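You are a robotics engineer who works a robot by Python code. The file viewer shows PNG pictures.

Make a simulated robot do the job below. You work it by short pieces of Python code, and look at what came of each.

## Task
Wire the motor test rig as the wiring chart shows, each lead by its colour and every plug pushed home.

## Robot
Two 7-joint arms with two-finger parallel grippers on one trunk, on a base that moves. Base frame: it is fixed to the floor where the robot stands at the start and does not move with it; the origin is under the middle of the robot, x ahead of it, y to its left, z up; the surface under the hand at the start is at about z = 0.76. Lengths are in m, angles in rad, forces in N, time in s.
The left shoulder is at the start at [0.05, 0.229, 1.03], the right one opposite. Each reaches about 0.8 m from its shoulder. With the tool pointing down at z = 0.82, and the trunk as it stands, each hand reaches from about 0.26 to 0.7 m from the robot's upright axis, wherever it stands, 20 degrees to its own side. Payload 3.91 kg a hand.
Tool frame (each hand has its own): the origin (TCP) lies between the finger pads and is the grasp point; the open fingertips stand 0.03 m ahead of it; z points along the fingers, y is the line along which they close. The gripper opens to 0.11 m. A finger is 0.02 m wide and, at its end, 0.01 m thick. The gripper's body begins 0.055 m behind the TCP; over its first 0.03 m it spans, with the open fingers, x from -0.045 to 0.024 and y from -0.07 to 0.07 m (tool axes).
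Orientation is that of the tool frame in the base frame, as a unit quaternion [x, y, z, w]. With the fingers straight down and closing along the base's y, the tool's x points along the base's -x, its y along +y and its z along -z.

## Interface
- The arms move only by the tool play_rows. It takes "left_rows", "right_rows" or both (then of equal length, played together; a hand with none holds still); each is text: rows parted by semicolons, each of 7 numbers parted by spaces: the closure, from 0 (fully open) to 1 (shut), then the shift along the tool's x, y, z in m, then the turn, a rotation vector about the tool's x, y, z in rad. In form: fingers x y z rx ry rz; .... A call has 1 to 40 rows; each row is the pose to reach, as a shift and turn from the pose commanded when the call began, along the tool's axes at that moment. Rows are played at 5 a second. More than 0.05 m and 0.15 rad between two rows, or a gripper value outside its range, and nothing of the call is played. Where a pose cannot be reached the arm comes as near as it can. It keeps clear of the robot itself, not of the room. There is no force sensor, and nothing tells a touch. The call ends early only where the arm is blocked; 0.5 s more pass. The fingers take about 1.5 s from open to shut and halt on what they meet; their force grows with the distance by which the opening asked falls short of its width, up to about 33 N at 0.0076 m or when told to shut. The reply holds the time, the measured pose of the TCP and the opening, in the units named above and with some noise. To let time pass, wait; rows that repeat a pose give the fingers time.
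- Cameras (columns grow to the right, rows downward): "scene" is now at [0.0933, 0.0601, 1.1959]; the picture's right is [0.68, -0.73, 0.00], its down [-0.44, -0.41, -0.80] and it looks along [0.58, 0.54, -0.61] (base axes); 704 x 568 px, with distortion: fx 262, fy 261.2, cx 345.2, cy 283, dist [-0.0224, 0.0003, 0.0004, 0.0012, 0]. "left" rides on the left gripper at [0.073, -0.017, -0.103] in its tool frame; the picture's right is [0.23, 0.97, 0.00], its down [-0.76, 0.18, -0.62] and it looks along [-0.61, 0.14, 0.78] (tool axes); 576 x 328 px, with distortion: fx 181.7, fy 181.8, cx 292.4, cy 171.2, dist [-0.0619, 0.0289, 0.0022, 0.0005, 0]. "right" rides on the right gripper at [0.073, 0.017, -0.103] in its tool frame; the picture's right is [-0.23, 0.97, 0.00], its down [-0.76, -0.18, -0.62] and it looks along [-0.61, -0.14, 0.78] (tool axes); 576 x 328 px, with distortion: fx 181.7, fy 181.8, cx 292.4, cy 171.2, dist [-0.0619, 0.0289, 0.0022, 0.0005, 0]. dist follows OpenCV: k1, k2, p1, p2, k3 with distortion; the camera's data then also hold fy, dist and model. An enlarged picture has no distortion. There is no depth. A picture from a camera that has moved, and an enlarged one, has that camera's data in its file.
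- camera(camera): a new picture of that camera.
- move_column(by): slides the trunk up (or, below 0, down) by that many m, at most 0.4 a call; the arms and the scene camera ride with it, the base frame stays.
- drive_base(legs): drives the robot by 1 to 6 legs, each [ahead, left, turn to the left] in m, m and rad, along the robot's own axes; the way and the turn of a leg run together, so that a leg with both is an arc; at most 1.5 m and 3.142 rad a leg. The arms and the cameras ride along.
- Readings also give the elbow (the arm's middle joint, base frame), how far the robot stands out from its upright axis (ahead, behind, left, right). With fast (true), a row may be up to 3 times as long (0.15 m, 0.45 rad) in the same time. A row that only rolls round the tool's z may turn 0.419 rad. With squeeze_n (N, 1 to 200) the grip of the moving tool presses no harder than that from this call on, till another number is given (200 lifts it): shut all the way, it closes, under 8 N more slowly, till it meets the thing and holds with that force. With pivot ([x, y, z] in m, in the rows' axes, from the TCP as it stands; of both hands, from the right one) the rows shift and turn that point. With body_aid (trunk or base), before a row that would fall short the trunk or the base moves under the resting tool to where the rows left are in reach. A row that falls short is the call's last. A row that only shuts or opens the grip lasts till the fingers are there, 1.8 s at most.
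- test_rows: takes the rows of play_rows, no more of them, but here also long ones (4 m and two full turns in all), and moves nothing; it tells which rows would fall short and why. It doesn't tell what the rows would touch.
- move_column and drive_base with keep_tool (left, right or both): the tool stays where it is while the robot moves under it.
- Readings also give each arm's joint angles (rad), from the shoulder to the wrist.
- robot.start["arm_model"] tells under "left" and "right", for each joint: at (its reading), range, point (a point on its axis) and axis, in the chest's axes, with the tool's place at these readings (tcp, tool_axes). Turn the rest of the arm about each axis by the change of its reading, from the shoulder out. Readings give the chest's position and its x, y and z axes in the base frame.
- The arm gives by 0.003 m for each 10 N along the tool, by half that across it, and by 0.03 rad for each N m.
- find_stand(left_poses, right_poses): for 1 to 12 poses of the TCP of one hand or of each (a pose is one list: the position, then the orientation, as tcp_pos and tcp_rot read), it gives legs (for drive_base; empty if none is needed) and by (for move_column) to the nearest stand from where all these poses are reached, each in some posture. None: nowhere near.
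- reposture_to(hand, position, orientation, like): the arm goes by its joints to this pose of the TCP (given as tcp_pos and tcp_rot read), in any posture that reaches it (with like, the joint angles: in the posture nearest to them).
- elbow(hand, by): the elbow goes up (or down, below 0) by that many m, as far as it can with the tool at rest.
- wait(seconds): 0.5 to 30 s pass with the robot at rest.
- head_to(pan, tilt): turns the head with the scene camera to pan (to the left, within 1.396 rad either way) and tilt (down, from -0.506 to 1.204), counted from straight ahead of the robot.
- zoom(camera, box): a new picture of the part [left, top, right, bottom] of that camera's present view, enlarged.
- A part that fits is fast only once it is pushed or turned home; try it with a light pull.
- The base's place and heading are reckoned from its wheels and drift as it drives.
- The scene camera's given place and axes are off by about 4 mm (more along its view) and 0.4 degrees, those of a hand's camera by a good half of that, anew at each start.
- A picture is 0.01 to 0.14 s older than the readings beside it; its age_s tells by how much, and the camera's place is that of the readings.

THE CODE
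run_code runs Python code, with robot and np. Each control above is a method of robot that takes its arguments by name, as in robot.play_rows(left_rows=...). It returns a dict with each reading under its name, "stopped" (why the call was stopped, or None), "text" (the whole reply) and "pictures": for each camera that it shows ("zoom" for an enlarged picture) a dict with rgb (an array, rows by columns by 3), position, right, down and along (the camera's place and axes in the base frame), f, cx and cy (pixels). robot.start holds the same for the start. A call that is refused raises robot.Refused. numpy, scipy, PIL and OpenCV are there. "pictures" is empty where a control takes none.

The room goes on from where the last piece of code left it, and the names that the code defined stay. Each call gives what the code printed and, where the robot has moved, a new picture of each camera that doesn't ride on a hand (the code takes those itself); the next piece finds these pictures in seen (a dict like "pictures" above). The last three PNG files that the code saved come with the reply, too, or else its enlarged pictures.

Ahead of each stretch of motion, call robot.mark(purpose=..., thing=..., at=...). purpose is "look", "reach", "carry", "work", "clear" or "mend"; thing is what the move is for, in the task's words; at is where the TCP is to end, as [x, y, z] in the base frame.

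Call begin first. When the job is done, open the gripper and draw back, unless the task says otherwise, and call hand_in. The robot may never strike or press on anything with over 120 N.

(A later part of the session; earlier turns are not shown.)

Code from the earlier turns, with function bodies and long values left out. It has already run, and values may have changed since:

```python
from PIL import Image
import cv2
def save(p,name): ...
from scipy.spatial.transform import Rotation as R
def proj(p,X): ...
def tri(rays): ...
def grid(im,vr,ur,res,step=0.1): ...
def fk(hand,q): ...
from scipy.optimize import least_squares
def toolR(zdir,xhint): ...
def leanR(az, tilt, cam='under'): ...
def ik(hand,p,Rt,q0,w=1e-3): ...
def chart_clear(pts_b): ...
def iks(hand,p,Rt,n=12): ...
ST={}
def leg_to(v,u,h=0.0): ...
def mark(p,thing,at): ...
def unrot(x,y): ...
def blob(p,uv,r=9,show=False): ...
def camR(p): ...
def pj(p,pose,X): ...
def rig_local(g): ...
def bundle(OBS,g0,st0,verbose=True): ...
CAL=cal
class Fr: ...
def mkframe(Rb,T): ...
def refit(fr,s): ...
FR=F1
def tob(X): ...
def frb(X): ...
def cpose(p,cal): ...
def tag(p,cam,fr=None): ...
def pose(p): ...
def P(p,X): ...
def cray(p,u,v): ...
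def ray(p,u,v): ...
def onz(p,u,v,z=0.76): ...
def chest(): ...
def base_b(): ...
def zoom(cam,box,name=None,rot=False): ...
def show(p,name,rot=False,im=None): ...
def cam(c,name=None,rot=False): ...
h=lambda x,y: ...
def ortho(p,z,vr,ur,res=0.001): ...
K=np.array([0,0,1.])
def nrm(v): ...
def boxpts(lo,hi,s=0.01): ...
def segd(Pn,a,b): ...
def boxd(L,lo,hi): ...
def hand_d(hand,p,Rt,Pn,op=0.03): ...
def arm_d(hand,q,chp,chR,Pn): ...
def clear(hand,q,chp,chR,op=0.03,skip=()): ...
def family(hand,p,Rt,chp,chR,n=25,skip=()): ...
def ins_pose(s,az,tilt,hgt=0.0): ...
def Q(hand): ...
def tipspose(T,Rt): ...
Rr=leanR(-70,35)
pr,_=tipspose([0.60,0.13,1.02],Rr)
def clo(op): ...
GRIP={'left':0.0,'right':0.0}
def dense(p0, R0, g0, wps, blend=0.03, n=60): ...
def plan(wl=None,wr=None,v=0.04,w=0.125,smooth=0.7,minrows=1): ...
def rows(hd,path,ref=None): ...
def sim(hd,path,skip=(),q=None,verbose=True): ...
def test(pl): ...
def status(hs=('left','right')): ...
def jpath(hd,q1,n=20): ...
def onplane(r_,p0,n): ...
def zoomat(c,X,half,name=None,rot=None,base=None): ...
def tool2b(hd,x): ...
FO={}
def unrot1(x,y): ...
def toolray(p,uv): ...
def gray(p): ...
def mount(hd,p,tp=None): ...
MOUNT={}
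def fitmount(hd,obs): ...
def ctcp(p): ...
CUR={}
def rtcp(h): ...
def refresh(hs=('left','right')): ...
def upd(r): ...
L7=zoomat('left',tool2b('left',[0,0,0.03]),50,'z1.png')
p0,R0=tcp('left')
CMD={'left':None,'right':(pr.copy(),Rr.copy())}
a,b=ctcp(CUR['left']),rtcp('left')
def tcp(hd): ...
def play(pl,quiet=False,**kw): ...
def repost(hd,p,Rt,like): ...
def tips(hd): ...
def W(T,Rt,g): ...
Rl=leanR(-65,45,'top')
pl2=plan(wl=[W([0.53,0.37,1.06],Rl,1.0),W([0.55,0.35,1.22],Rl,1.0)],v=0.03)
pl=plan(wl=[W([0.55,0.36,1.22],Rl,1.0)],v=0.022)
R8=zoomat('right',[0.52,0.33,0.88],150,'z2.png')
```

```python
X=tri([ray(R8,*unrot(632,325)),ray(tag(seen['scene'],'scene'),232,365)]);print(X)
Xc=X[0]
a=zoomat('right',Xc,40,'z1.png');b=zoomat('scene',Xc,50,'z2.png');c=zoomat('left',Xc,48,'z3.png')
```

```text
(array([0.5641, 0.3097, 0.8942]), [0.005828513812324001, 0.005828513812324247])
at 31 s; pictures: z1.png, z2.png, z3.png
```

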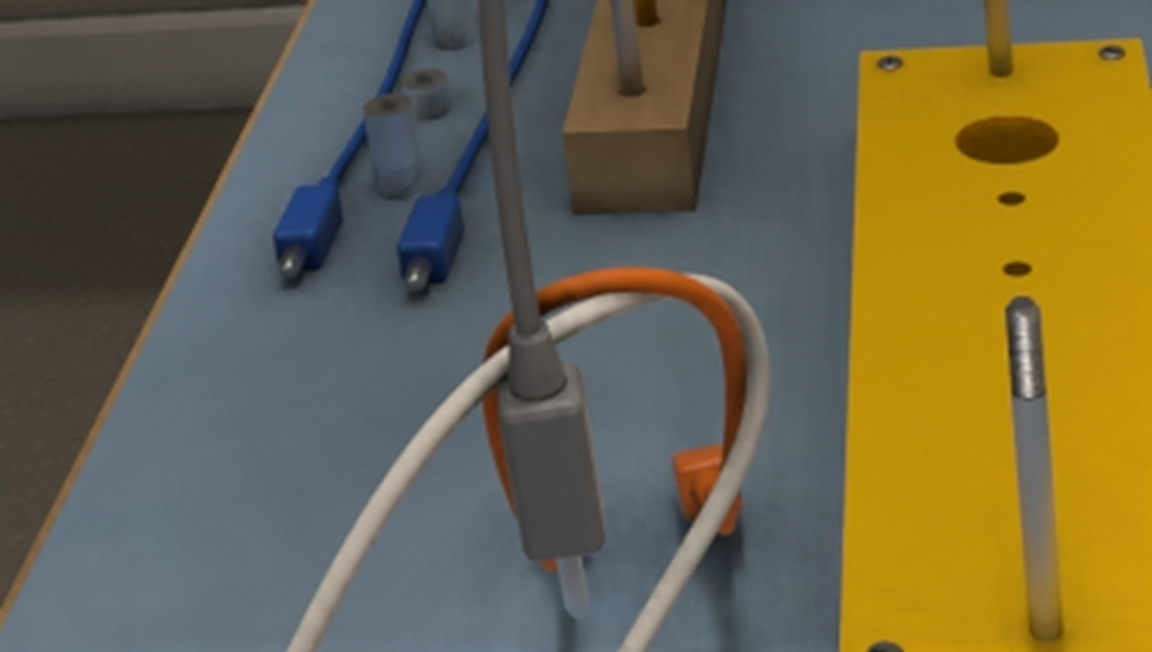

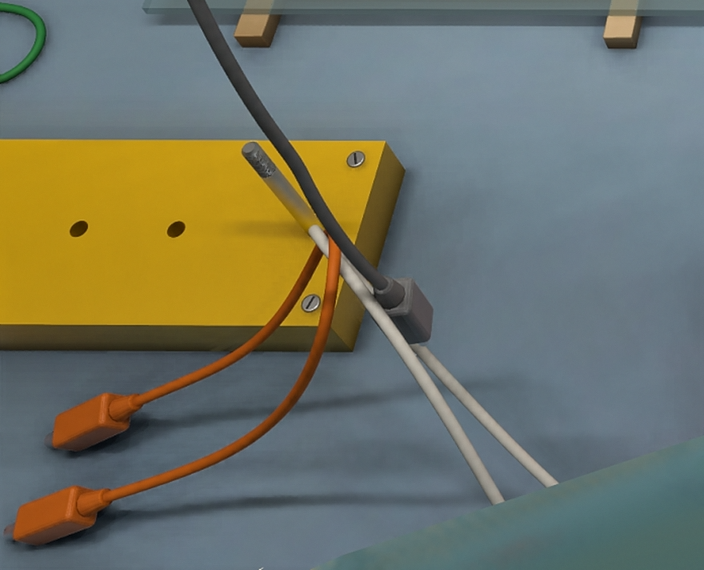

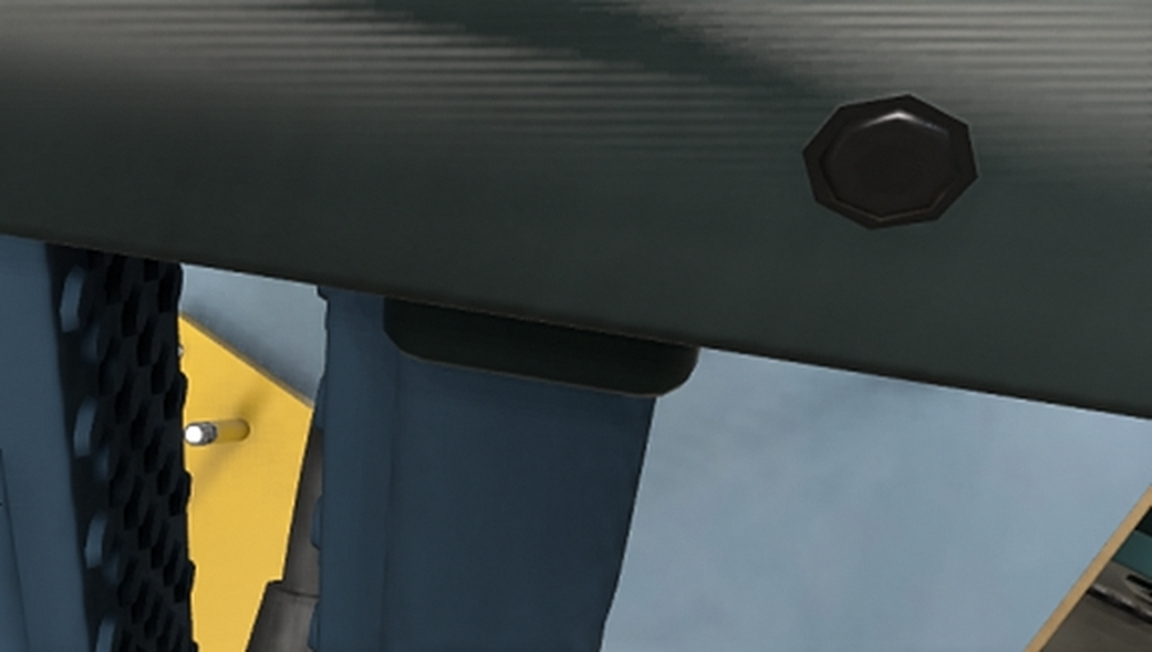

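```python
Rl=leanR(-80,38,'top')
pl=plan(wl=[W([0.545,0.275,1.225],Rl,1.0)],v=0.018);qs=sim('left',pl['left']);test(pl)
mark('carry','grey lead',pl['left'][-1][0])
play(pl);status(['left'])
R8=zoomat('right',[0.54,0.26,0.86],150,'z2.png')
```

```text
left 7 rows; ikerr 0.0000 q end [ 2.47  0.4  -2.06  2.05  2.24 -1.87 -0.1 ] elbow [0.477 0.412 1.492] [((0.313, 6), ('chart', 'body')), ((0.326, 6), ('chart', 'wrist')), ((0.338, 6), ('chart', 'finger')), ((0.359, 6), ('chart', 'fore'))]
test: every row is in reach
left end err mm [-0.5  0.   1.1] cam [-1.1 -0.6  2.5] deg [-0.23 -0.15  0.53]
left tips [0.545 0.275 1.225] open 0.0106 q [ 2.5   0.39 -2.09  2.05  2.26 -1.84 -0.11] elbow [0.471 0.41  1.498] [(0.315, 'chart', 'body'), (0.329, 'chart', 'wrist')]
t 33.2 chest [0.2393 0.0767 1.2703]
at 34 s; pictures: scene, z2.png
```

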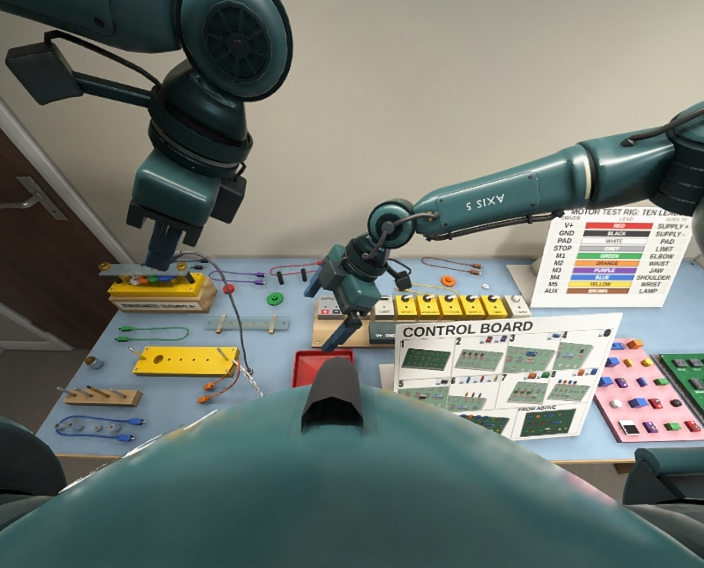

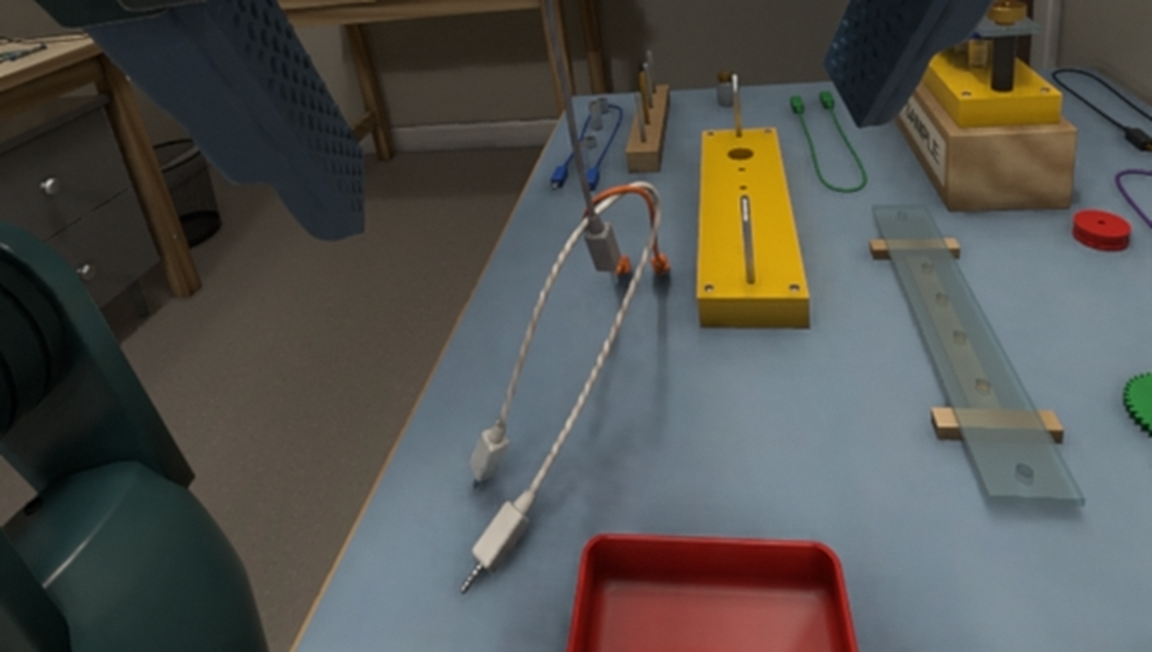

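```python
X=tri([ray(R8,*unrot(596,225)),ray(tag(seen['scene'],'scene'),241,358)]);print(X)
Xc=X[0]
a=zoomat('right',Xc,40,'z1.png');b=zoomat('scene',Xc,58,'z2.png');c=zoom('scene',[130,220,330,420],'z3.png')
```

```text
(array([0.5647, 0.2813, 0.9121]), [0.014007247868858479, 0.014007247868858383])
at 34 s; pictures: z1.png, z2.png, z3.png
```

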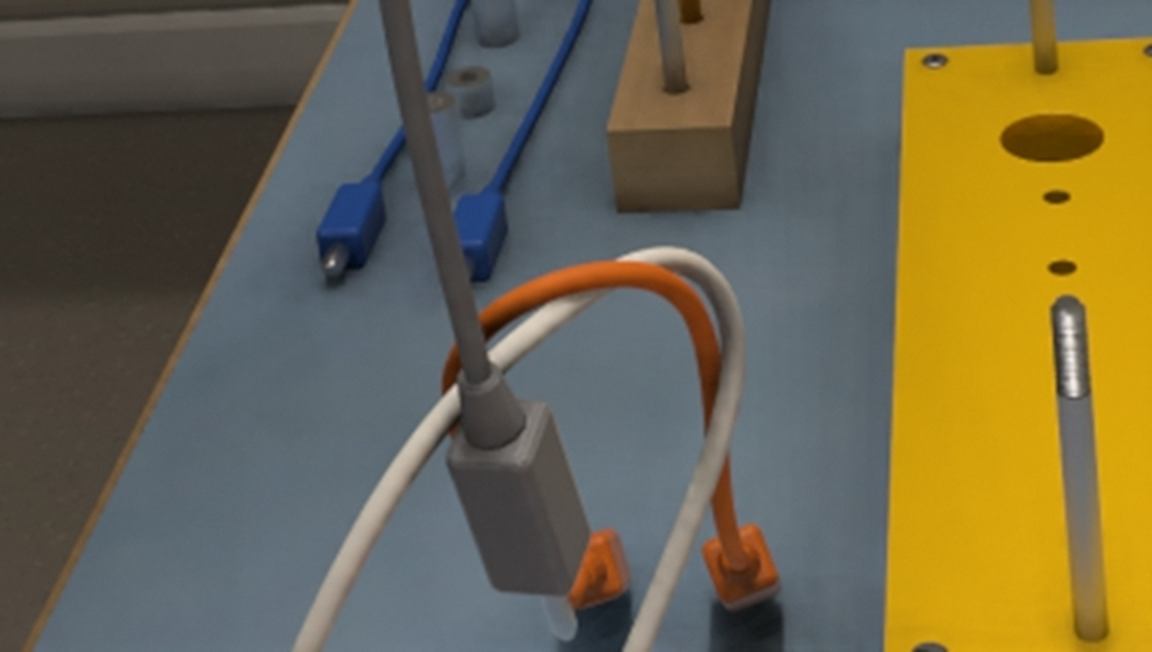

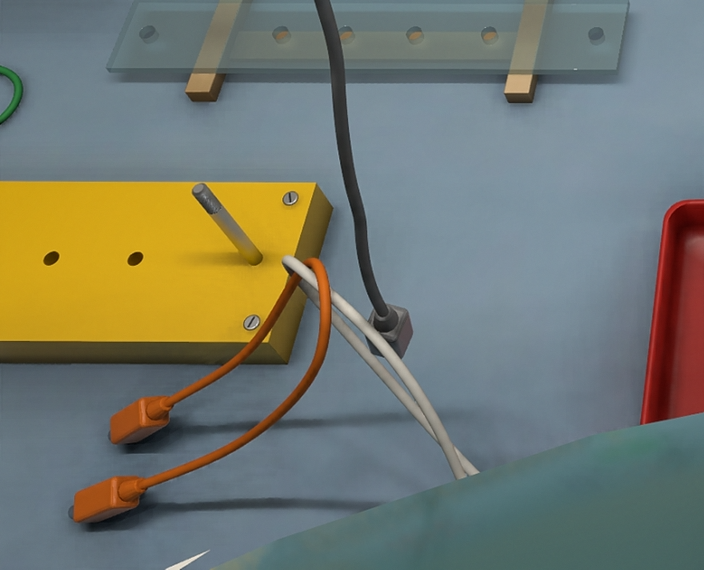

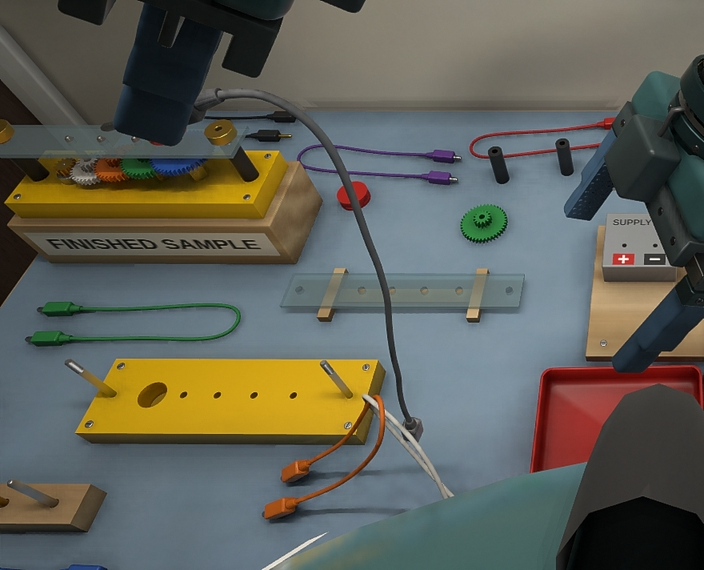

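```python
pl=plan(wl=[W([0.66,0.285,1.20],Rl,1.0)],v=0.045);qs=sim('left',pl['left']);test(pl)
mark('mend','grey lead, free it from the white one',pl['left'][-1][0])
play(pl);status(['left'])
upd(robot.wait(seconds=1.0))
R8=zoomat('right',[0.6,0.26,0.86],150,'z2.png');c=zoom('scene',[130,220,330,420],'z3.png')
```

```text
left 5 rows; ikerr 0.0000 q end [ 2.31  0.31 -2.2   1.68  2.03 -1.84 -0.38] elbow [0.518 0.386 1.463] [((0.292, 4), ('chart', 'body')), ((0.318, 2), ('chart', 'wrist')), ((0.327, 2), ('chart', 'finger')), ((0.35, 2), ('chart', 'fore'))]
test: every row is in reach
left end err mm [-1.   2.8  1.9] cam [-2.6  3.   1.3] deg [-0.17 -0.1   0.11]
left tips [0.66  0.285 1.2  ] open 0.0106 q [ 2.3   0.33 -2.18  1.69  2.01 -1.86 -0.37] elbow [0.52  0.391 1.46 ] [(0.296, 'chart', 'body'), (0.323, 'chart', 'wrist')]
t 35.6 chest [0.239  0.0766 1.2699]
at 41 s; pictures: scene, z2.png, z3.png
```

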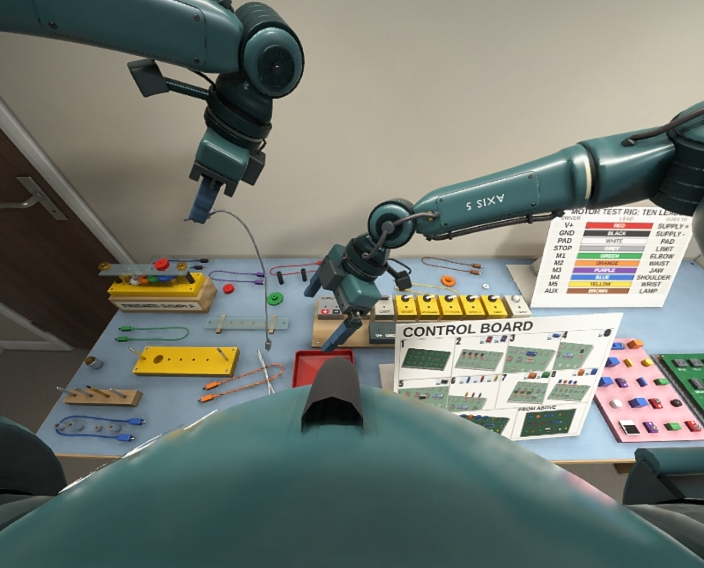

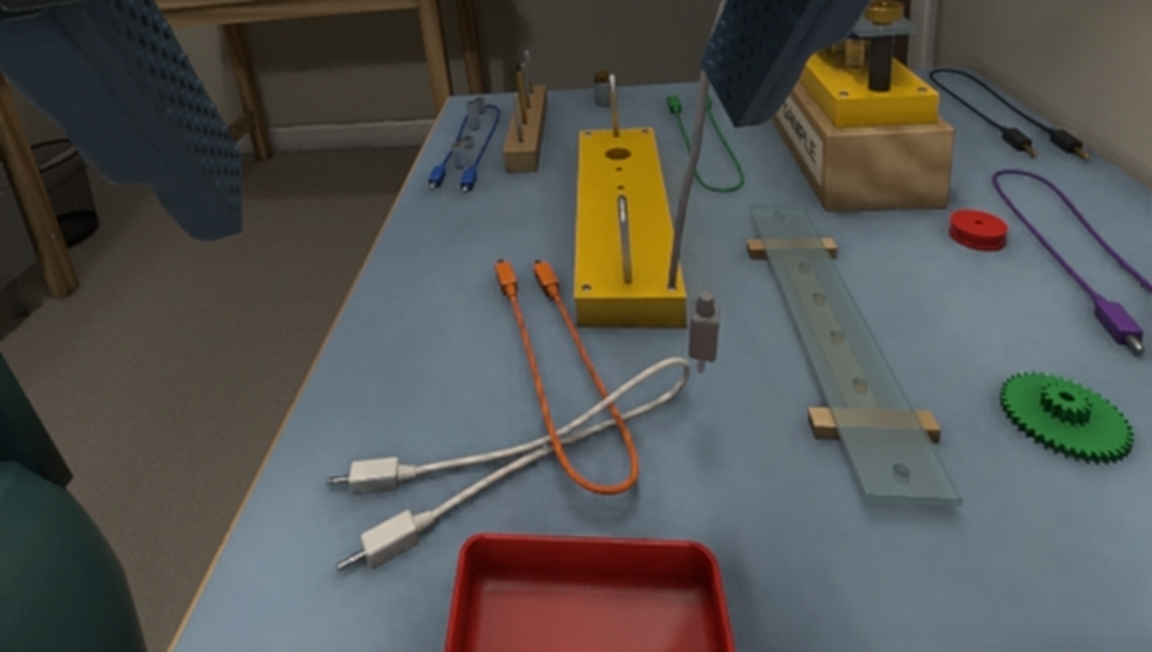

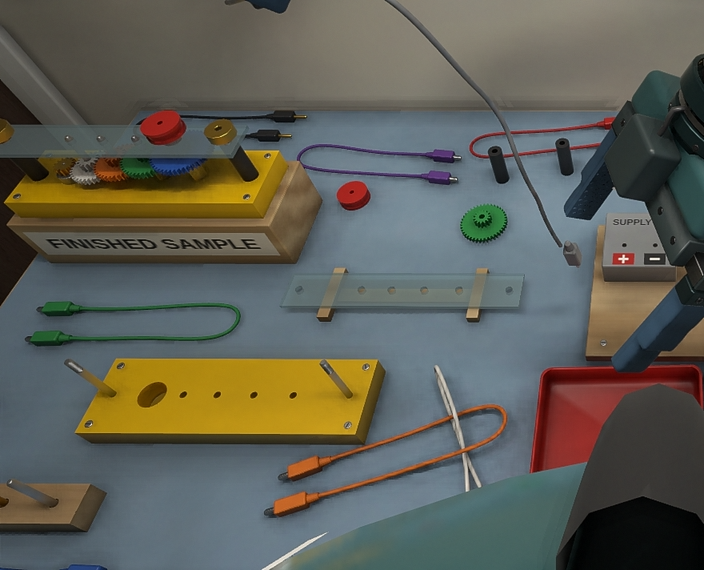

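```python
ims=[]
for i in range(6):
    r=robot.wait(seconds=0.8)
    p=zoom('scene',[240,290,320,370]);ims.append(cv2.resize(p['rgb'],(352,284)));print(r['clock'])
upd(r)
Image.fromarray(np.concatenate([np.concatenate(ims[:3],1),np.concatenate(ims[3:],1)],0)).save('z1.png')
```

```text
44.3
45.9
47.5
49.1
50.7
52.2
at 54 s; pictures: scene, z1.png
```

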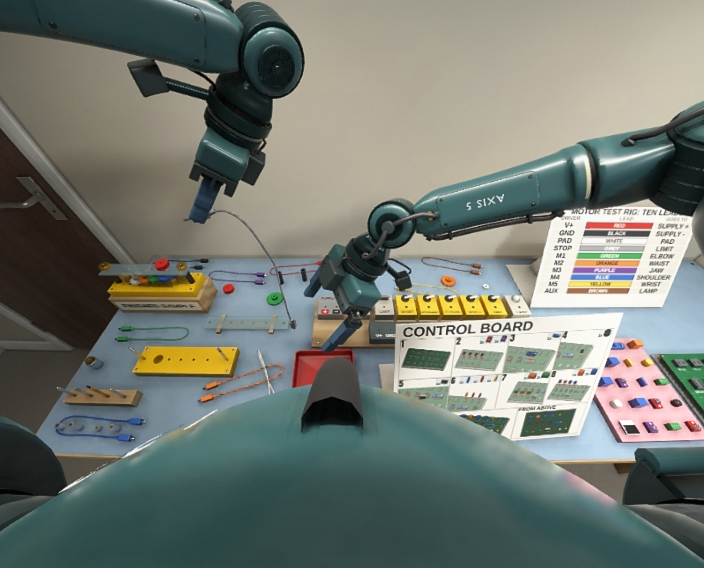

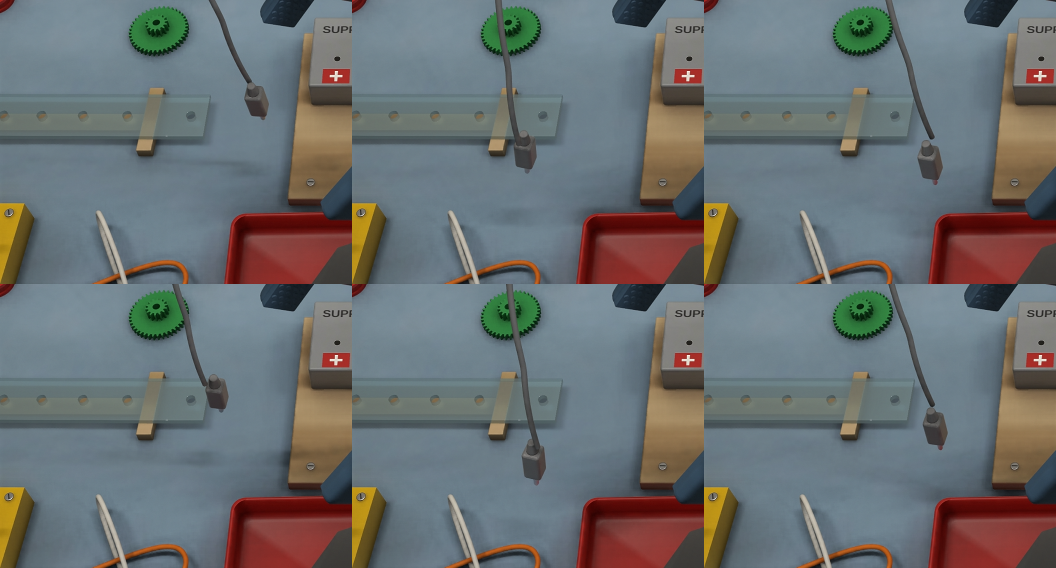

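```python
Rr2=leanR(-70,35)
pl=plan(wl=[W([0.66,0.285,1.118],Rl,1.0)],wr=[W([0.665,0.16,0.96],Rr2,clo(0.05))],v=0.02);sim('left',pl['left']);sim('right',pl['right']);test(pl)
mark('reach','grey lead, second plug',pl['right'][-1][0])
play(pl);status()
upd(robot.wait(seconds=1.0))
R8=zoomat('right',[0.67,0.235,0.79],100,'z2.png');c=zoom('scene',[220,290,320,390],'z3.png')
```

```text
left 7 rows; ikerr 0.0000 q end [ 2.16  0.3  -2.25  1.74  1.93 -1.71 -0.26] elbow [0.546 0.383 1.425] [((0.239, 6), ('chart', 'body')), ((0.257, 6), ('chart', 'wrist')), ((0.281, 6), ('chart', 'finger')), ((0.282, 6), ('chart', 'fore'))]
right 7 rows; ikerr 0.0000 q end [ 1.57  0.24 -2.    1.47 -0.95  0.74  2.09] elbow [ 0.595 -0.209  1.262] [((0.048, 0), ('chart', 'cam')), ((0.062, 2), ('chart', 'body')), ((0.083, 2), ('chart', 'finger')), ((0.088, 2), ('chart', 'wrist'))]
test: every row is in reach
left end err mm [ 0.6  1.2 -0.5] cam [-0.3  0.4 -0.4] deg [-0.17 -0.1   0.11]
right end err mm [1.9 0.6 0.1] cam [-1.4 -1.9 -0.2] deg [ 0.02 -0.1   0.35]
left tips [0.66  0.285 1.118] open 0.0106 q [ 2.16  0.3  -2.25  1.74  1.94 -1.7  -0.27] elbow [0.544 0.384 1.425] [(0.239, 'chart', 'body'), (0.259, 'chart', 'wrist')]
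right tips [0.665 0.16  0.96 ] open 0.0503 q [ 1.58  0.24 -2.    1.47 -0.95  0.75  2.09] elbow [ 0.593 -0.208  1.26 ] [(0.075, 'chart', 'body'), (0.081, 'chart', 'cam')]
t 58.3 chest [0.2391 0.0764 1.2689]
at 59 s; pictures: scene, z2.png, z3.png
```

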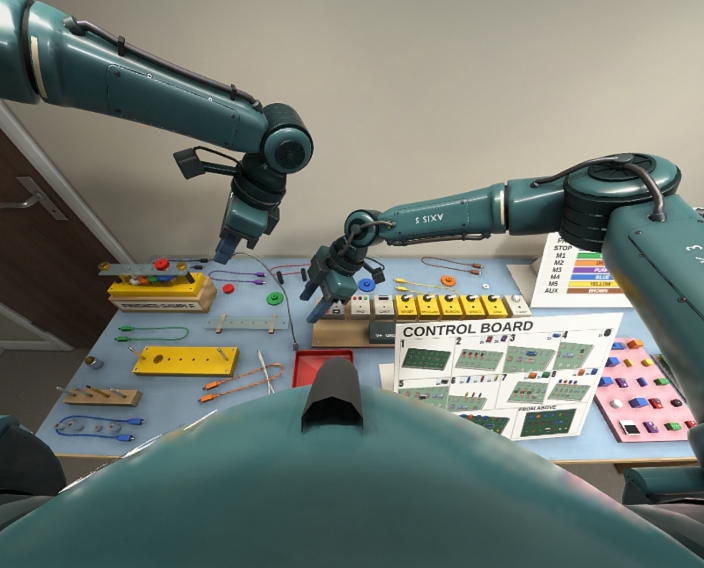

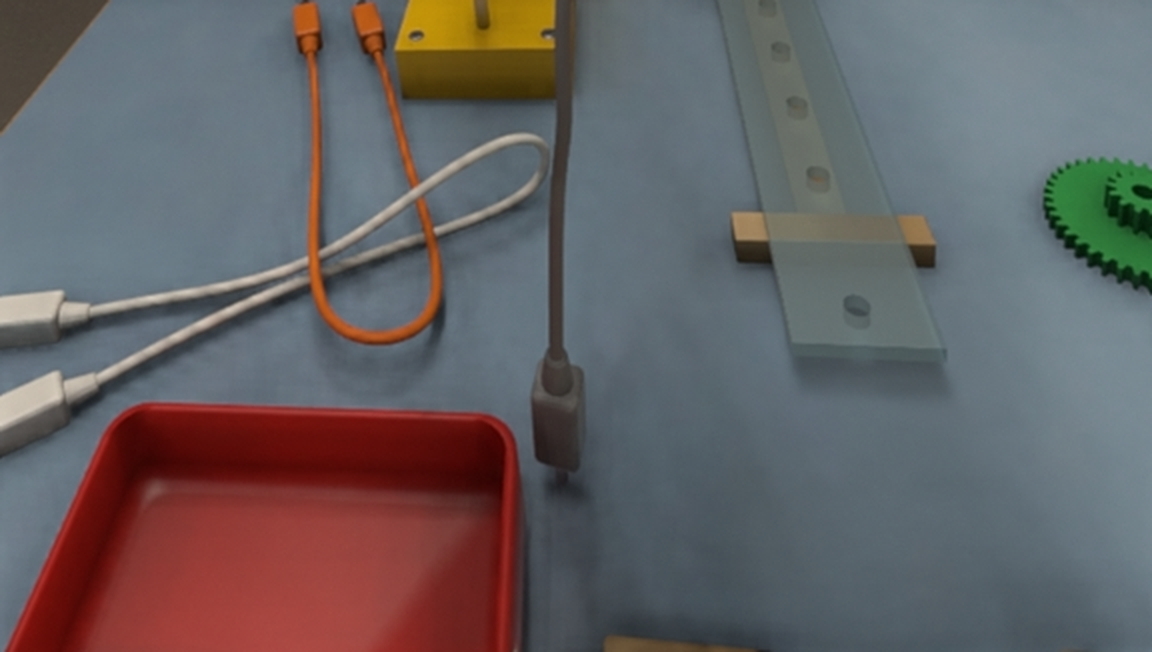

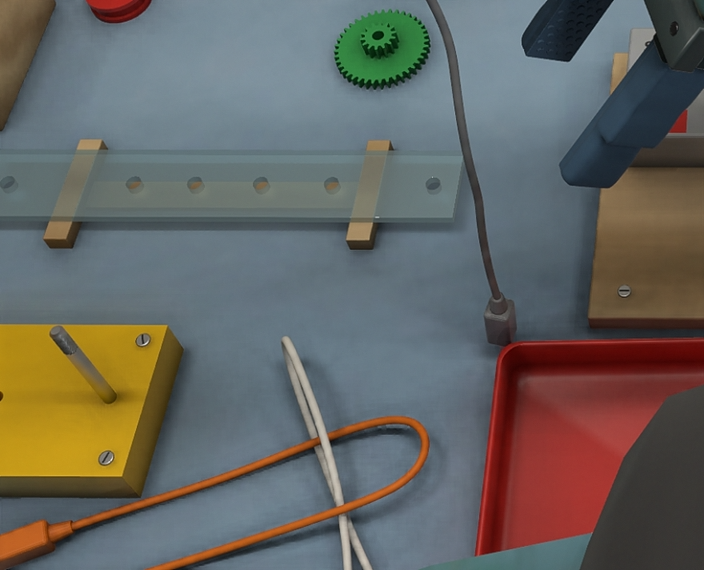

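```python
print(tri([ray(R8,*unrot(556,353)),ray(c,499,297)]),onz(R8,*unrot(562,480),z=0.76))
FR2=zoomat('right',tool2b('right',[0,0,0.025]),60,'z1.png');FR2['op']=ST['right_opening']
im=np.concatenate([FO['right',1]['rgb'][::-1,::-1],FO['right',-1]['rgb'][::-1,::-1]],1);Image.fromarray(im).save('z3.png')
pl=plan(wl=[W([0.66,0.285,1.265],Rl,1.0)],v=0.02);sim('left',pl['left']);test(pl)
mark('carry','grey lead',pl['left'][-1][0])
play(pl)
ims=[]
for i in range(4):
    p=zoom('right',[235,70,335,127]);ims.append(p['rgb'][::-1,::-1])
Image.fromarray(np.concatenate([np.concatenate(ims[:2],1),np.concatenate(ims[2:],1)],0)).save('z2.png')
```

```text
(array([0.668 , 0.2068, 0.81  ]), [0.0014093223084167075, 0.0014093223084166709]) [0.6658 0.2131 0.76  ]
left 10 rows; ikerr 0.0000 q end [ 2.4   0.31 -2.15  1.59  2.07 -1.98 -0.48] elbow [0.5   0.386 1.482] [((0.241, 0), ('chart', 'body')), ((0.261, 0), ('chart', 'wrist')), ((0.284, 0), ('chart', 'finger')), ((0.285, 0), ('chart', 'fore'))]
test: every row is in reach
left end err mm [ 0.6  1.2 -0.1] cam [0.2 1.5 1.3] deg [-0.46 -0.14  0.07]
at 62 s; pictures: scene, z1.png, z3.png, z2.png
```

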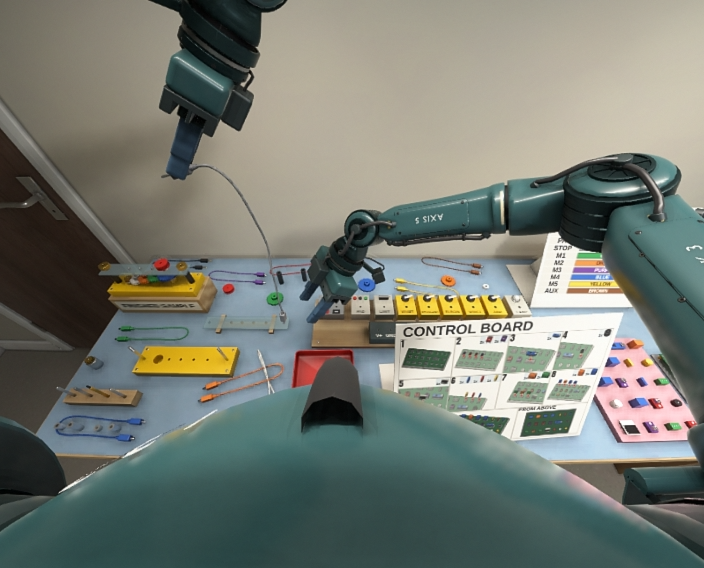

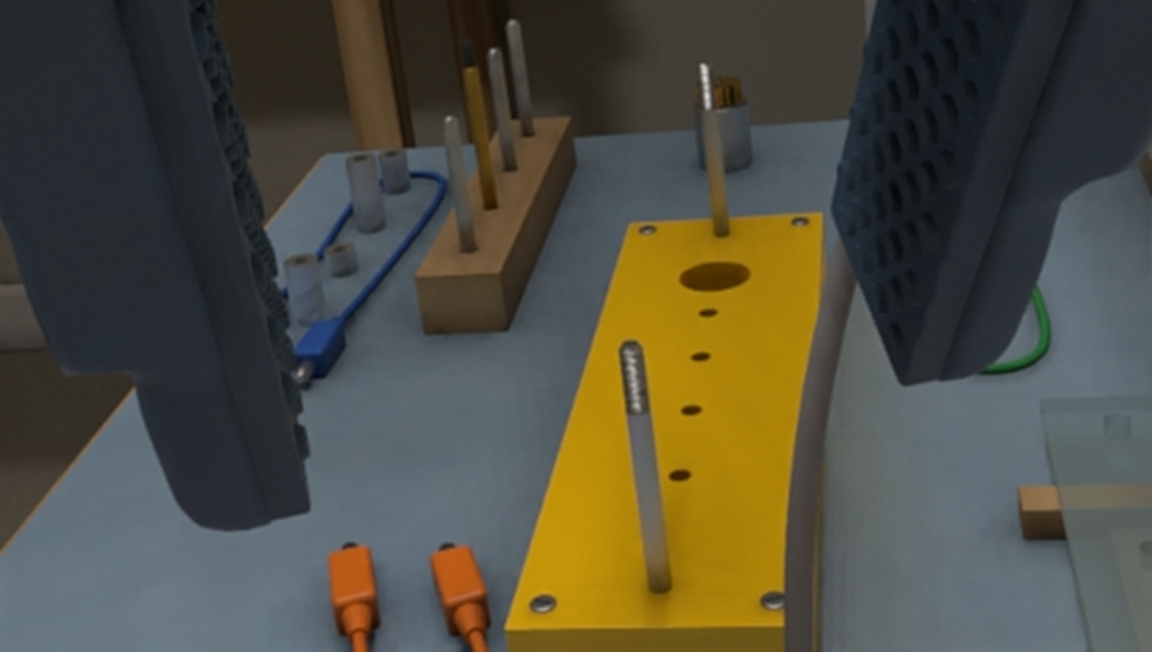

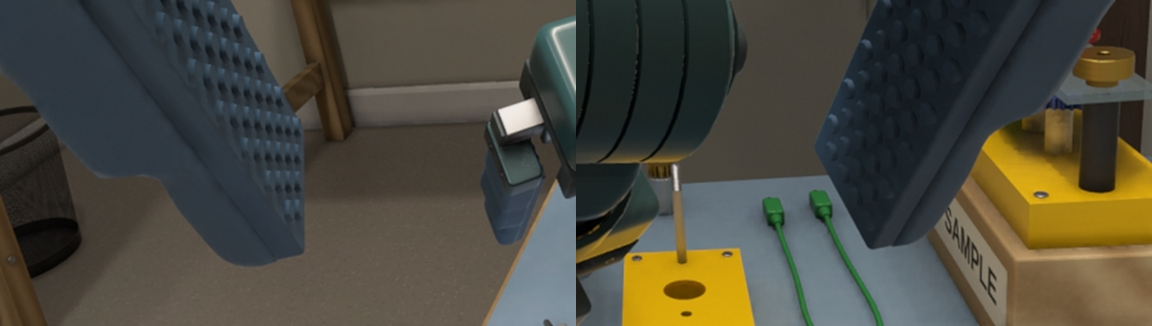

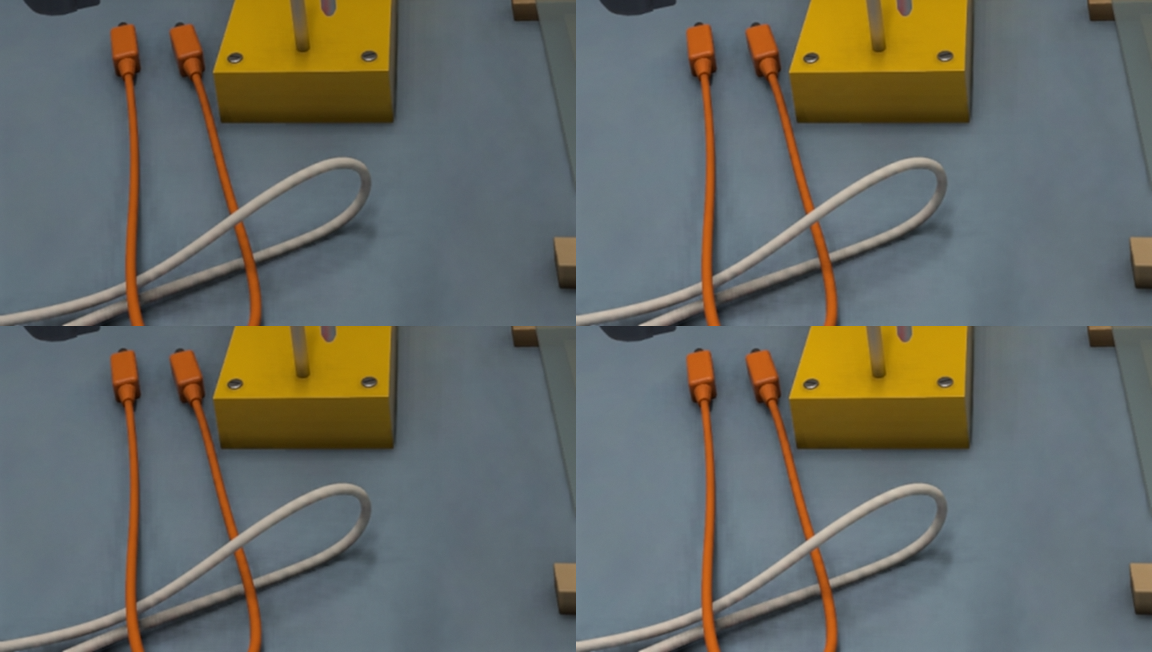

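```python
o=0.11/2;c=FR2['op']/2
fitmount('right',[(FO['right',1],unrot1(303,254),[.01,o,.03],1),(FO['right',-1],unrot1(296,249),[.01,-o,.03],-1),(FO['right',-1],unrot1(240,146),[-.01,-o,.03],-1),
  (FR2,unrot(309,513),[.01,c,.03],1),(FR2,unrot(902,385),[.01,-c,.03],-1),(FR2,unrot(833,210),[-.01,-c,.03],-1)])
print(MOUNT['right'][0], 'bundle says',np.array([0.073,0.017,-0.103])+MOUNT['right'][1]@CAL['right'][:3])
Xg=np.array([0.67,0.225,0.93])
a=zoomat('right',Xg,55,'z1.png');b=zoomat('scene',Xg,30,'z2.png');c=zoomat('left',Xg,48,'z3.png')
```

```text
[ 0.0014  0.0027 -0.001   0.0003  0.0007  0.0002  0.001  -0.0004] [ 0.2 -0.   0.2  0.3 -0.1 -0.  -0.3  0.3 -0.4 -0.7  0.4  0.1  0.5  0.9 -0.3  0.1  0.2  0.1  1.  -0.8]
[ 0.0744  0.0197 -0.104 ] bundle says [ 0.0736  0.0189 -0.1043]
at 62 s; pictures: z1.png, z2.png, z3.png
```

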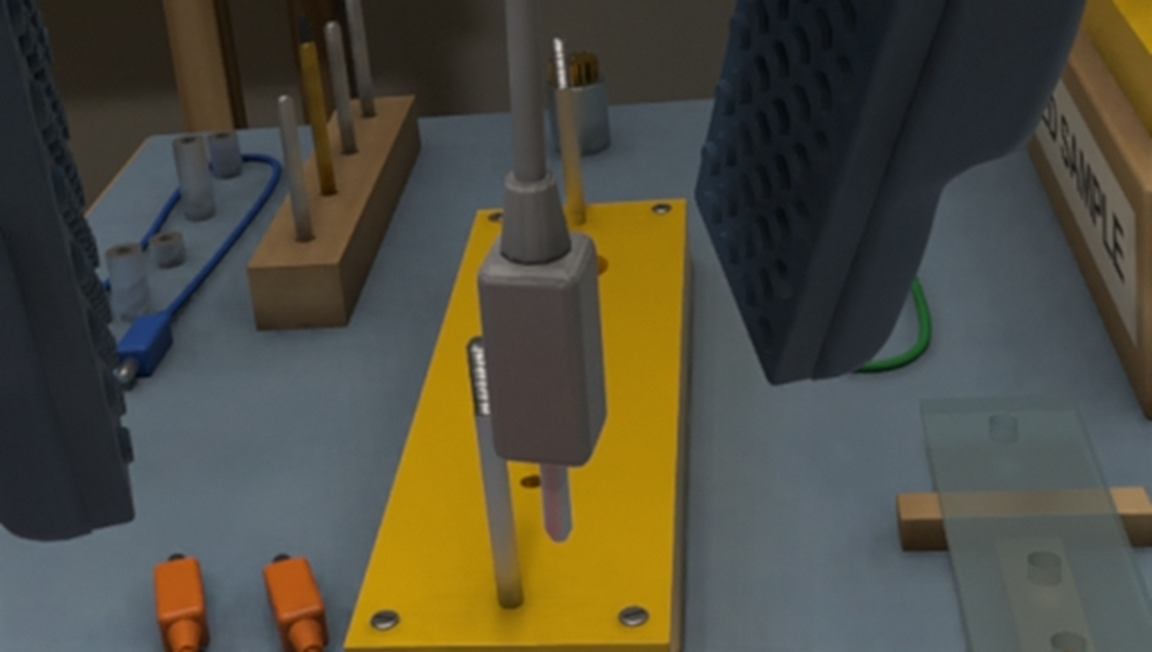

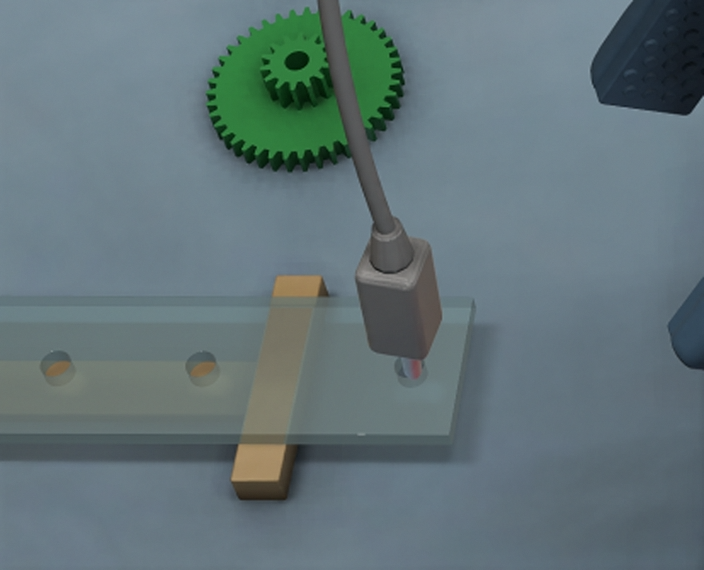

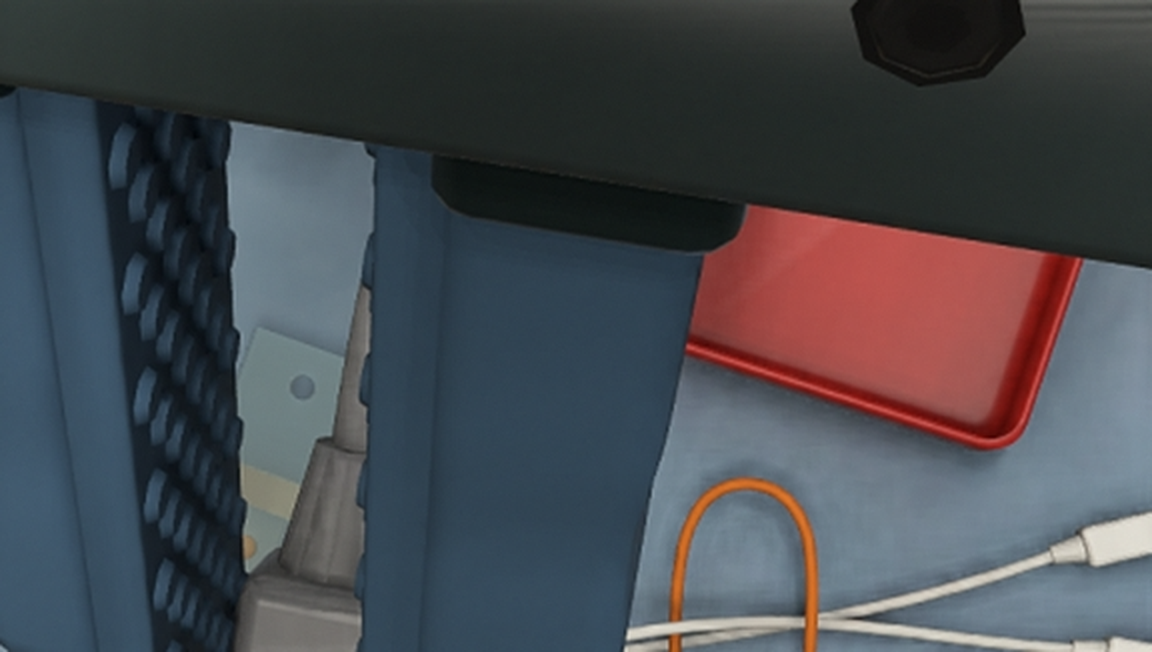

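```python
from scipy.spatial import ConvexHull
from scipy.ndimage import map_coordinates
CAL['right'][:3]=MOUNT['right'][1].T@(MOUNT['right'][0]-np.array([0.073,0.017,-0.103]))*0.5+0.5*CAL['right'][:3]
DIM={'jack':dict(wx=0.0055,wy=0.006,Lb=0.024,Lp=0.014,rp=0.00175,Lr=0.010,r1=0.004,r2=0.0028,rc=0.0013)}
i_=np.arange(80)+0.5;ph=np.arccos(1-2*i_/80);th=np.pi*(1+5**.5)*i_
SPH=np.stack([np.cos(th)*np.sin(ph),np.sin(th)*np.sin(ph),np.cos(ph)],1);CIR=np.stack([np.cos(np.linspace(0,2*np.pi,24,endpoint=False)),np.sin(np.linspace(0,2*np.pi,24,endpoint=False)),np.zeros(24)],1)
SPH=np.r_[SPH,CIR,CIR[:,[0,2,1]],CIR[:,[2,0,1]]]
def parts(D):
    rc=D['rc'];body=np.concatenate([np.array([sx*(D['wx']-rc),sy*(D['wy']-rc),z])+rc*SPH for sx in(-1,1) for sy in(-1,1) for z in(-rc,-D['Lb']+rc)])
    pin=np.r_[CIR*D['rp'],K*(D['Lp']-D['rp'])+SPH*D['rp']]
    cone=np.r_[CIR*D['r1']-K*D['Lb'],CIR*D['r2']-K*(D['Lb']+D['Lr'])]
    return [body,pin,cone]
def fingerboxes(hd,tp,op):
    o=op/2;B=[]
    for s in(-1,1):
        for lo,hi in(([-.0105,o+0.0003,0.0],[.0105,o+.0125,.0305]),([-.0115,o+0.0003,-.06],[.0115,o+.017,.012])):
            lo=np.array(lo);hi=np.array(hi)
            if s<0: lo[1],hi[1]=-hi[1],-lo[1]
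            B.append((tp[0],tp[1],lo,hi))
    B.append((tp[0],tp[1],np.array([-.03,-.07,-.13]),np.array([.024,.07,-.055])))
    return B
def occl(o,X,boxes):
    m=np.zeros(len(X),bool)
    for p0,Rb,lo,hi in boxes:
        oo=Rb.T@(o-p0);dd=(X-o)@Rb
        with np.errstate(divide='ignore',invalid='ignore'):
            t1=(lo-oo)/dd;t2=(hi-oo)/dd
        tn=np.minimum(t1,t2).max(1);tf=np.maximum(t1,t2).min(1);m|=(tn<tf)&(tn<0.998)&(tf>0)
    return m
def contour(p,ps,pos,Rg,D,step=3.0,boxes=(),use=(0,1,2),zmin=None):
    PT=parts(D);H=[];out=[]
    for k,Pt in enumerate(PT):
        uv=pj(p,ps,Pt@Rg.T+pos);H.append((uv,ConvexHull(uv).vertices))
    for k,(uv,vi) in enumerate(H):
        if k not in use: continue
        a=vi;b=np.roll(vi,-1);L=np.linalg.norm(uv[b]-uv[a],axis=1);S=np.r_[0,np.cumsum(L)]
        s=np.arange(0,S[-1],step*(0.6 if k==1 else 1));j=np.searchsorted(S,s,side='right')-1;t=(s-S[j])/L[j]
        q=uv[a[j]]*(1-t[:,None])+uv[b[j]]*t[:,None];e=(uv[b[j]]-uv[a[j]])/L[j][:,None];n=np.stack([e[:,1],-e[:,0]],1)
        keep=np.ones(len(q),bool)
        for k2,(uv2,vi2) in enumerate(H):
            if k2!=k:
                poly=uv2[vi2].astype(np.float32);keep&=np.array([cv2.pointPolygonTest(poly,(float(x),float(y)),True)<-1.5 for x,y in q])
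        Xm=PT[k][a[j]]*(1-t[:,None])+PT[k][b[j]]*t[:,None];Xw=Xm@Rg.T+pos
        if k==2: keep&=~((Xm[:,2]<-D['Lb']-D['Lr']+1e-4)&(np.abs(n@nrm(pj(p,ps,pos-Rg[:,2]*0.03)-pj(p,ps,pos)))>0.85))
        if len(boxes): keep&=~occl(ps[0],Xw,boxes)
        if zmin is not None: keep&=Xw[:,2]>zmin
        Hh,Ww=p['rgb'].shape[:2];keep&=(q[:,0]>4)&(q[:,0]<Ww-5)&(q[:,1]>4)&(q[:,1]<Hh-5)
        out+=[(k,a[j][i],b[j][i],t[i],q[i],n[i]) for i in np.where(keep)[0]]
    return out
def edges(p,C,rad):
    if 'g' not in p: p['g']=cv2.GaussianBlur(np.sqrt(p['rgb'].astype(np.float32))*16,(0,0),0.8)
    q=np.array([c[4] for c in C]);n=np.array([c[5] for c in C]);ts=np.arange(-rad-1,rad+1.01,0.25);tg=np.stack([-n[:,1],n[:,0]],1)
    pr=0
    for w in(-1.2,0,1.2):
        S=q[:,None]+w*tg[:,None]+ts[None,:,None]*n[:,None]
        pr=pr+np.stack([map_coordinates(p['g'][...,c],[S[...,1],S[...,0]],order=1,mode='nearest') for c in range(3)],-1)/3
    gr=np.linalg.norm(pr[:,8:]-pr[:,:-8],axis=2);tt=ts[4:-4]
    sc=np.sqrt(gr)*np.exp(-0.5*(tt/(0.9*rad))**2)
    pk=np.zeros_like(gr,bool);pk[:,1:-1]=(gr[:,1:-1]>=gr[:,:-2])&(gr[:,1:-1]>=gr[:,2:])
    j=(sc*pk).argmax(1);g=gr[np.arange(len(q)),j]*pk[np.arange(len(q)),j]
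    return q+tt[j][:,None]*n,np.clip((g-3)/12,0,1)
def fitplug(views,pos,Rg,D,free=(),rads=(8,6,4,3,2,2),prior=None,use=(0,1,2),zmin=None):
    # views: list of (picture, pose, occluding boxes)
    D=dict(D);pos=np.array(pos,float)
    for rad in rads:
        data=[]
        for p,ps,bx in views:
            C=contour(p,ps,pos,Rg,D,boxes=bx,use=use,zmin=zmin)
            if len(C)<3: continue
            e,w=edges(p,C,rad);data.append((p,ps,np.array([c[0] for c in C]),np.array([c[1] for c in C]),np.array([c[2] for c in C]),np.array([c[3] for c in C]),np.array([c[5] for c in C]),e,w))
        def f(x):
            D2=dict(D)
            for i,k in enumerate(free): D2[k]=D[k]+x[6+i]
            PT=parts(D2);off=np.cumsum([0]+[len(a) for a in PT]);AP=np.concatenate(PT);R2=Rg@R.from_rotvec(x[3:6]).as_matrix();p2=pos+x[:3];res=[]
            for p,ps,k,a,b,t,n,e,w in data:
                X=AP[off[k]+a]*(1-t[:,None])+AP[off[k]+b]*t[:,None];res.append(((pj(p,ps,X@R2.T+p2)-e)*n).sum(1)*w)
            res.append(np.r_[x[:3]/0.004,x[3:6]/0.15,x[6:]/0.001]*0.5)
            if prior: res.append(prior(p2,R2))
            return np.concatenate(res)
        s=least_squares(f,np.zeros(6+len(free)),loss='cauchy',f_scale=max(0.6,rad/4),x_scale=np.r_[[.001]*3,[.03]*3,[.0003]*len(free)],max_nfev=15);x=s.x
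        pos=pos+x[:3];Rg=Rg@R.from_rotvec(x[3:6]).as_matrix()
        for i,k in enumerate(free): D[k]+=x[6+i]
    return pos,Rg,D,float(np.median(np.abs(s.fun)))
def overlay(views,pos,Rg,D,name,size=480,marks=(),half=None):
    ims=[]
    for p,ps,bx in views:
        c=pj(p,ps,pos-Rg[:,2]*0.008);hf=half or p['f']*0.034/np.linalg.norm(pos-ps[0]);sc=size/(2*hf);fl=p['cam']!='scene'
        sg=-sc if fl else sc;M=np.array([[sg,0,size/2-sg*c[0]],[0,sg,size/2-sg*c[1]]])
        im=cv2.warpAffine(p['rgb'],M,(size,size),flags=cv2.INTER_CUBIC);im=(255*(im/255.)**0.75).astype(np.uint8)
        for cc in contour(p,ps,pos,Rg,D,boxes=bx,step=4): 
            q=M@np.r_[cc[4],1];cv2.circle(im,(int(q[0]*4),int(q[1]*4)),4,(0,255,255) if cc[0]!=1 else (255,0,255),-1,cv2.LINE_AA,2)
        for X in marks:
            q=M@np.r_[pj(p,ps,X),1];cv2.drawMarker(im,(int(round(q[0])),int(round(q[1]))),(0,255,0),cv2.MARKER_CROSS,9,1)
        ims.append(im)
    Image.fromarray(np.concatenate(ims,1)).save(name)
def plug_from(tip,rel,D,xh):
    z=nrm(tip-rel);return tip-z*(D['Lp']-0.0005),toolR(z,xh)
tip,e1=tri([ray(a,*unrot(558,540)),ray(b,412,378)]);rel,e2=tri([ray(a,*unrot(529,176)),ray(b,387,226)]);print(tip,rel,e1,e2,np.linalg.norm(tip-rel))
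vw=[(a,pose(a),[]),(b,pose(b),[])]
best=None
for az in (-15,15,75,105):
    pos,Rg=plug_from(tip,rel,DIM['jack'],[np.cos(np.radians(az)),np.sin(np.radians(az)),0])
    o=fitplug(vw,pos,Rg,DIM['jack']);print(az,o[0],o[1][:,2],np.degrees(np.arctan2(o[1][1,0],o[1][0,0])),o[3])
    if best is None or o[3]<best[3]: best=o
overlay(vw,*best[:3],'z1.png')
```

```text
[0.6652 0.2181 0.904 ] [0.6675 0.2141 0.9529] [0.00036930977647604444, 0.0003693097764759034] [0.00017456158003917316, 0.00017456158003905295] 0.049130021828239494
-15 [0.6662 0.2168 0.9182] [-0.0418  0.0677 -0.9968] -10.79737708820873 0.48915206850358006
15 [0.6662 0.2168 0.9182] [-0.0419  0.0676 -0.9968] -10.786247228392789 0.4641019424966995
75 [0.6662 0.2167 0.9182] [-0.0424  0.069  -0.9967] 81.34826131120981 0.4285965573539181
105 [0.6661 0.2167 0.9181] [-0.0379  0.0694 -0.9969] 110.95811281679386 0.10745614979709213
at 62 s; pictures: z1.png
```

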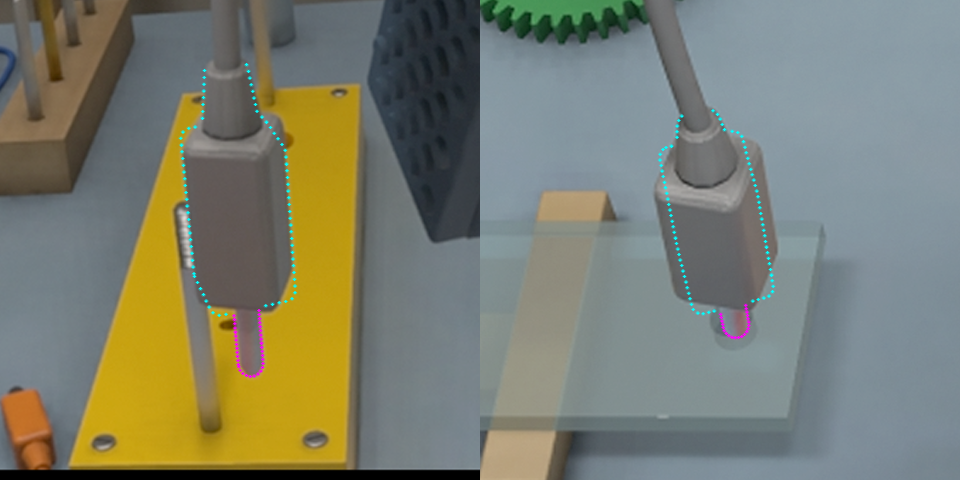

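```python
def support(views,pos,Rg,D,zmin=None):
    s=[]
    for p,ps,bx in views:
        C=contour(p,ps,pos,Rg,D,boxes=bx,zmin=zmin)
        if len(C)<3: continue
        e,w=edges(p,C,2);q=np.array([c[4] for c in C]);s.append(w*np.exp(-np.sum((e-q)**2,1)/(2*0.8**2)))
    return float(np.concatenate(s).mean())
res=[]
for az in (-15,75):
    pos,Rg=plug_from(tip,rel,DIM['jack'],[np.cos(np.radians(az)),np.sin(np.radians(az)),0])
    o=fitplug(vw,pos,Rg,DIM['jack'],free=('wx','wy','Lb','Lp','rp','Lr','r1','r2'),rads=(6,4,3,3,2,2,2));print(az,o[0],o[1][:,2],np.degrees(np.arctan2(o[1][1,0],o[1][0,0])),{k:round(v*1000,2) for k,v in o[2].items()},support(vw,*o[:3]));res.append(o)
overlay(vw,*res[0][:3],'z1.png')
```

```text
-15 [0.6662 0.2168 0.9177] [-0.0398  0.0688 -0.9968] -10.609442599812184 {'wx': np.float64(5.69), 'wy': np.float64(5.74), 'Lb': np.float64(25.74), 'Lp': np.float64(13.63), 'rp': np.float64(1.83), 'Lr': np.float64(8.97), 'r1': np.float64(4.17), 'r2': np.float64(2.71), 'rc': 1.3} 0.8371104710731994
75 [0.6662 0.2168 0.9178] [-0.0401  0.0687 -0.9968] 79.2219403448307 {'wx': np.float64(5.74), 'wy': np.float64(5.69), 'Lb': np.float64(25.71), 'Lp': np.float64(13.63), 'rp': np.float64(1.83), 'Lr': np.float64(8.94), 'r1': np.float64(4.16), 'r2': np.float64(2.72), 'rc': 1.3} 0.8401602982285765
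at 62 s; pictures: z1.png
```

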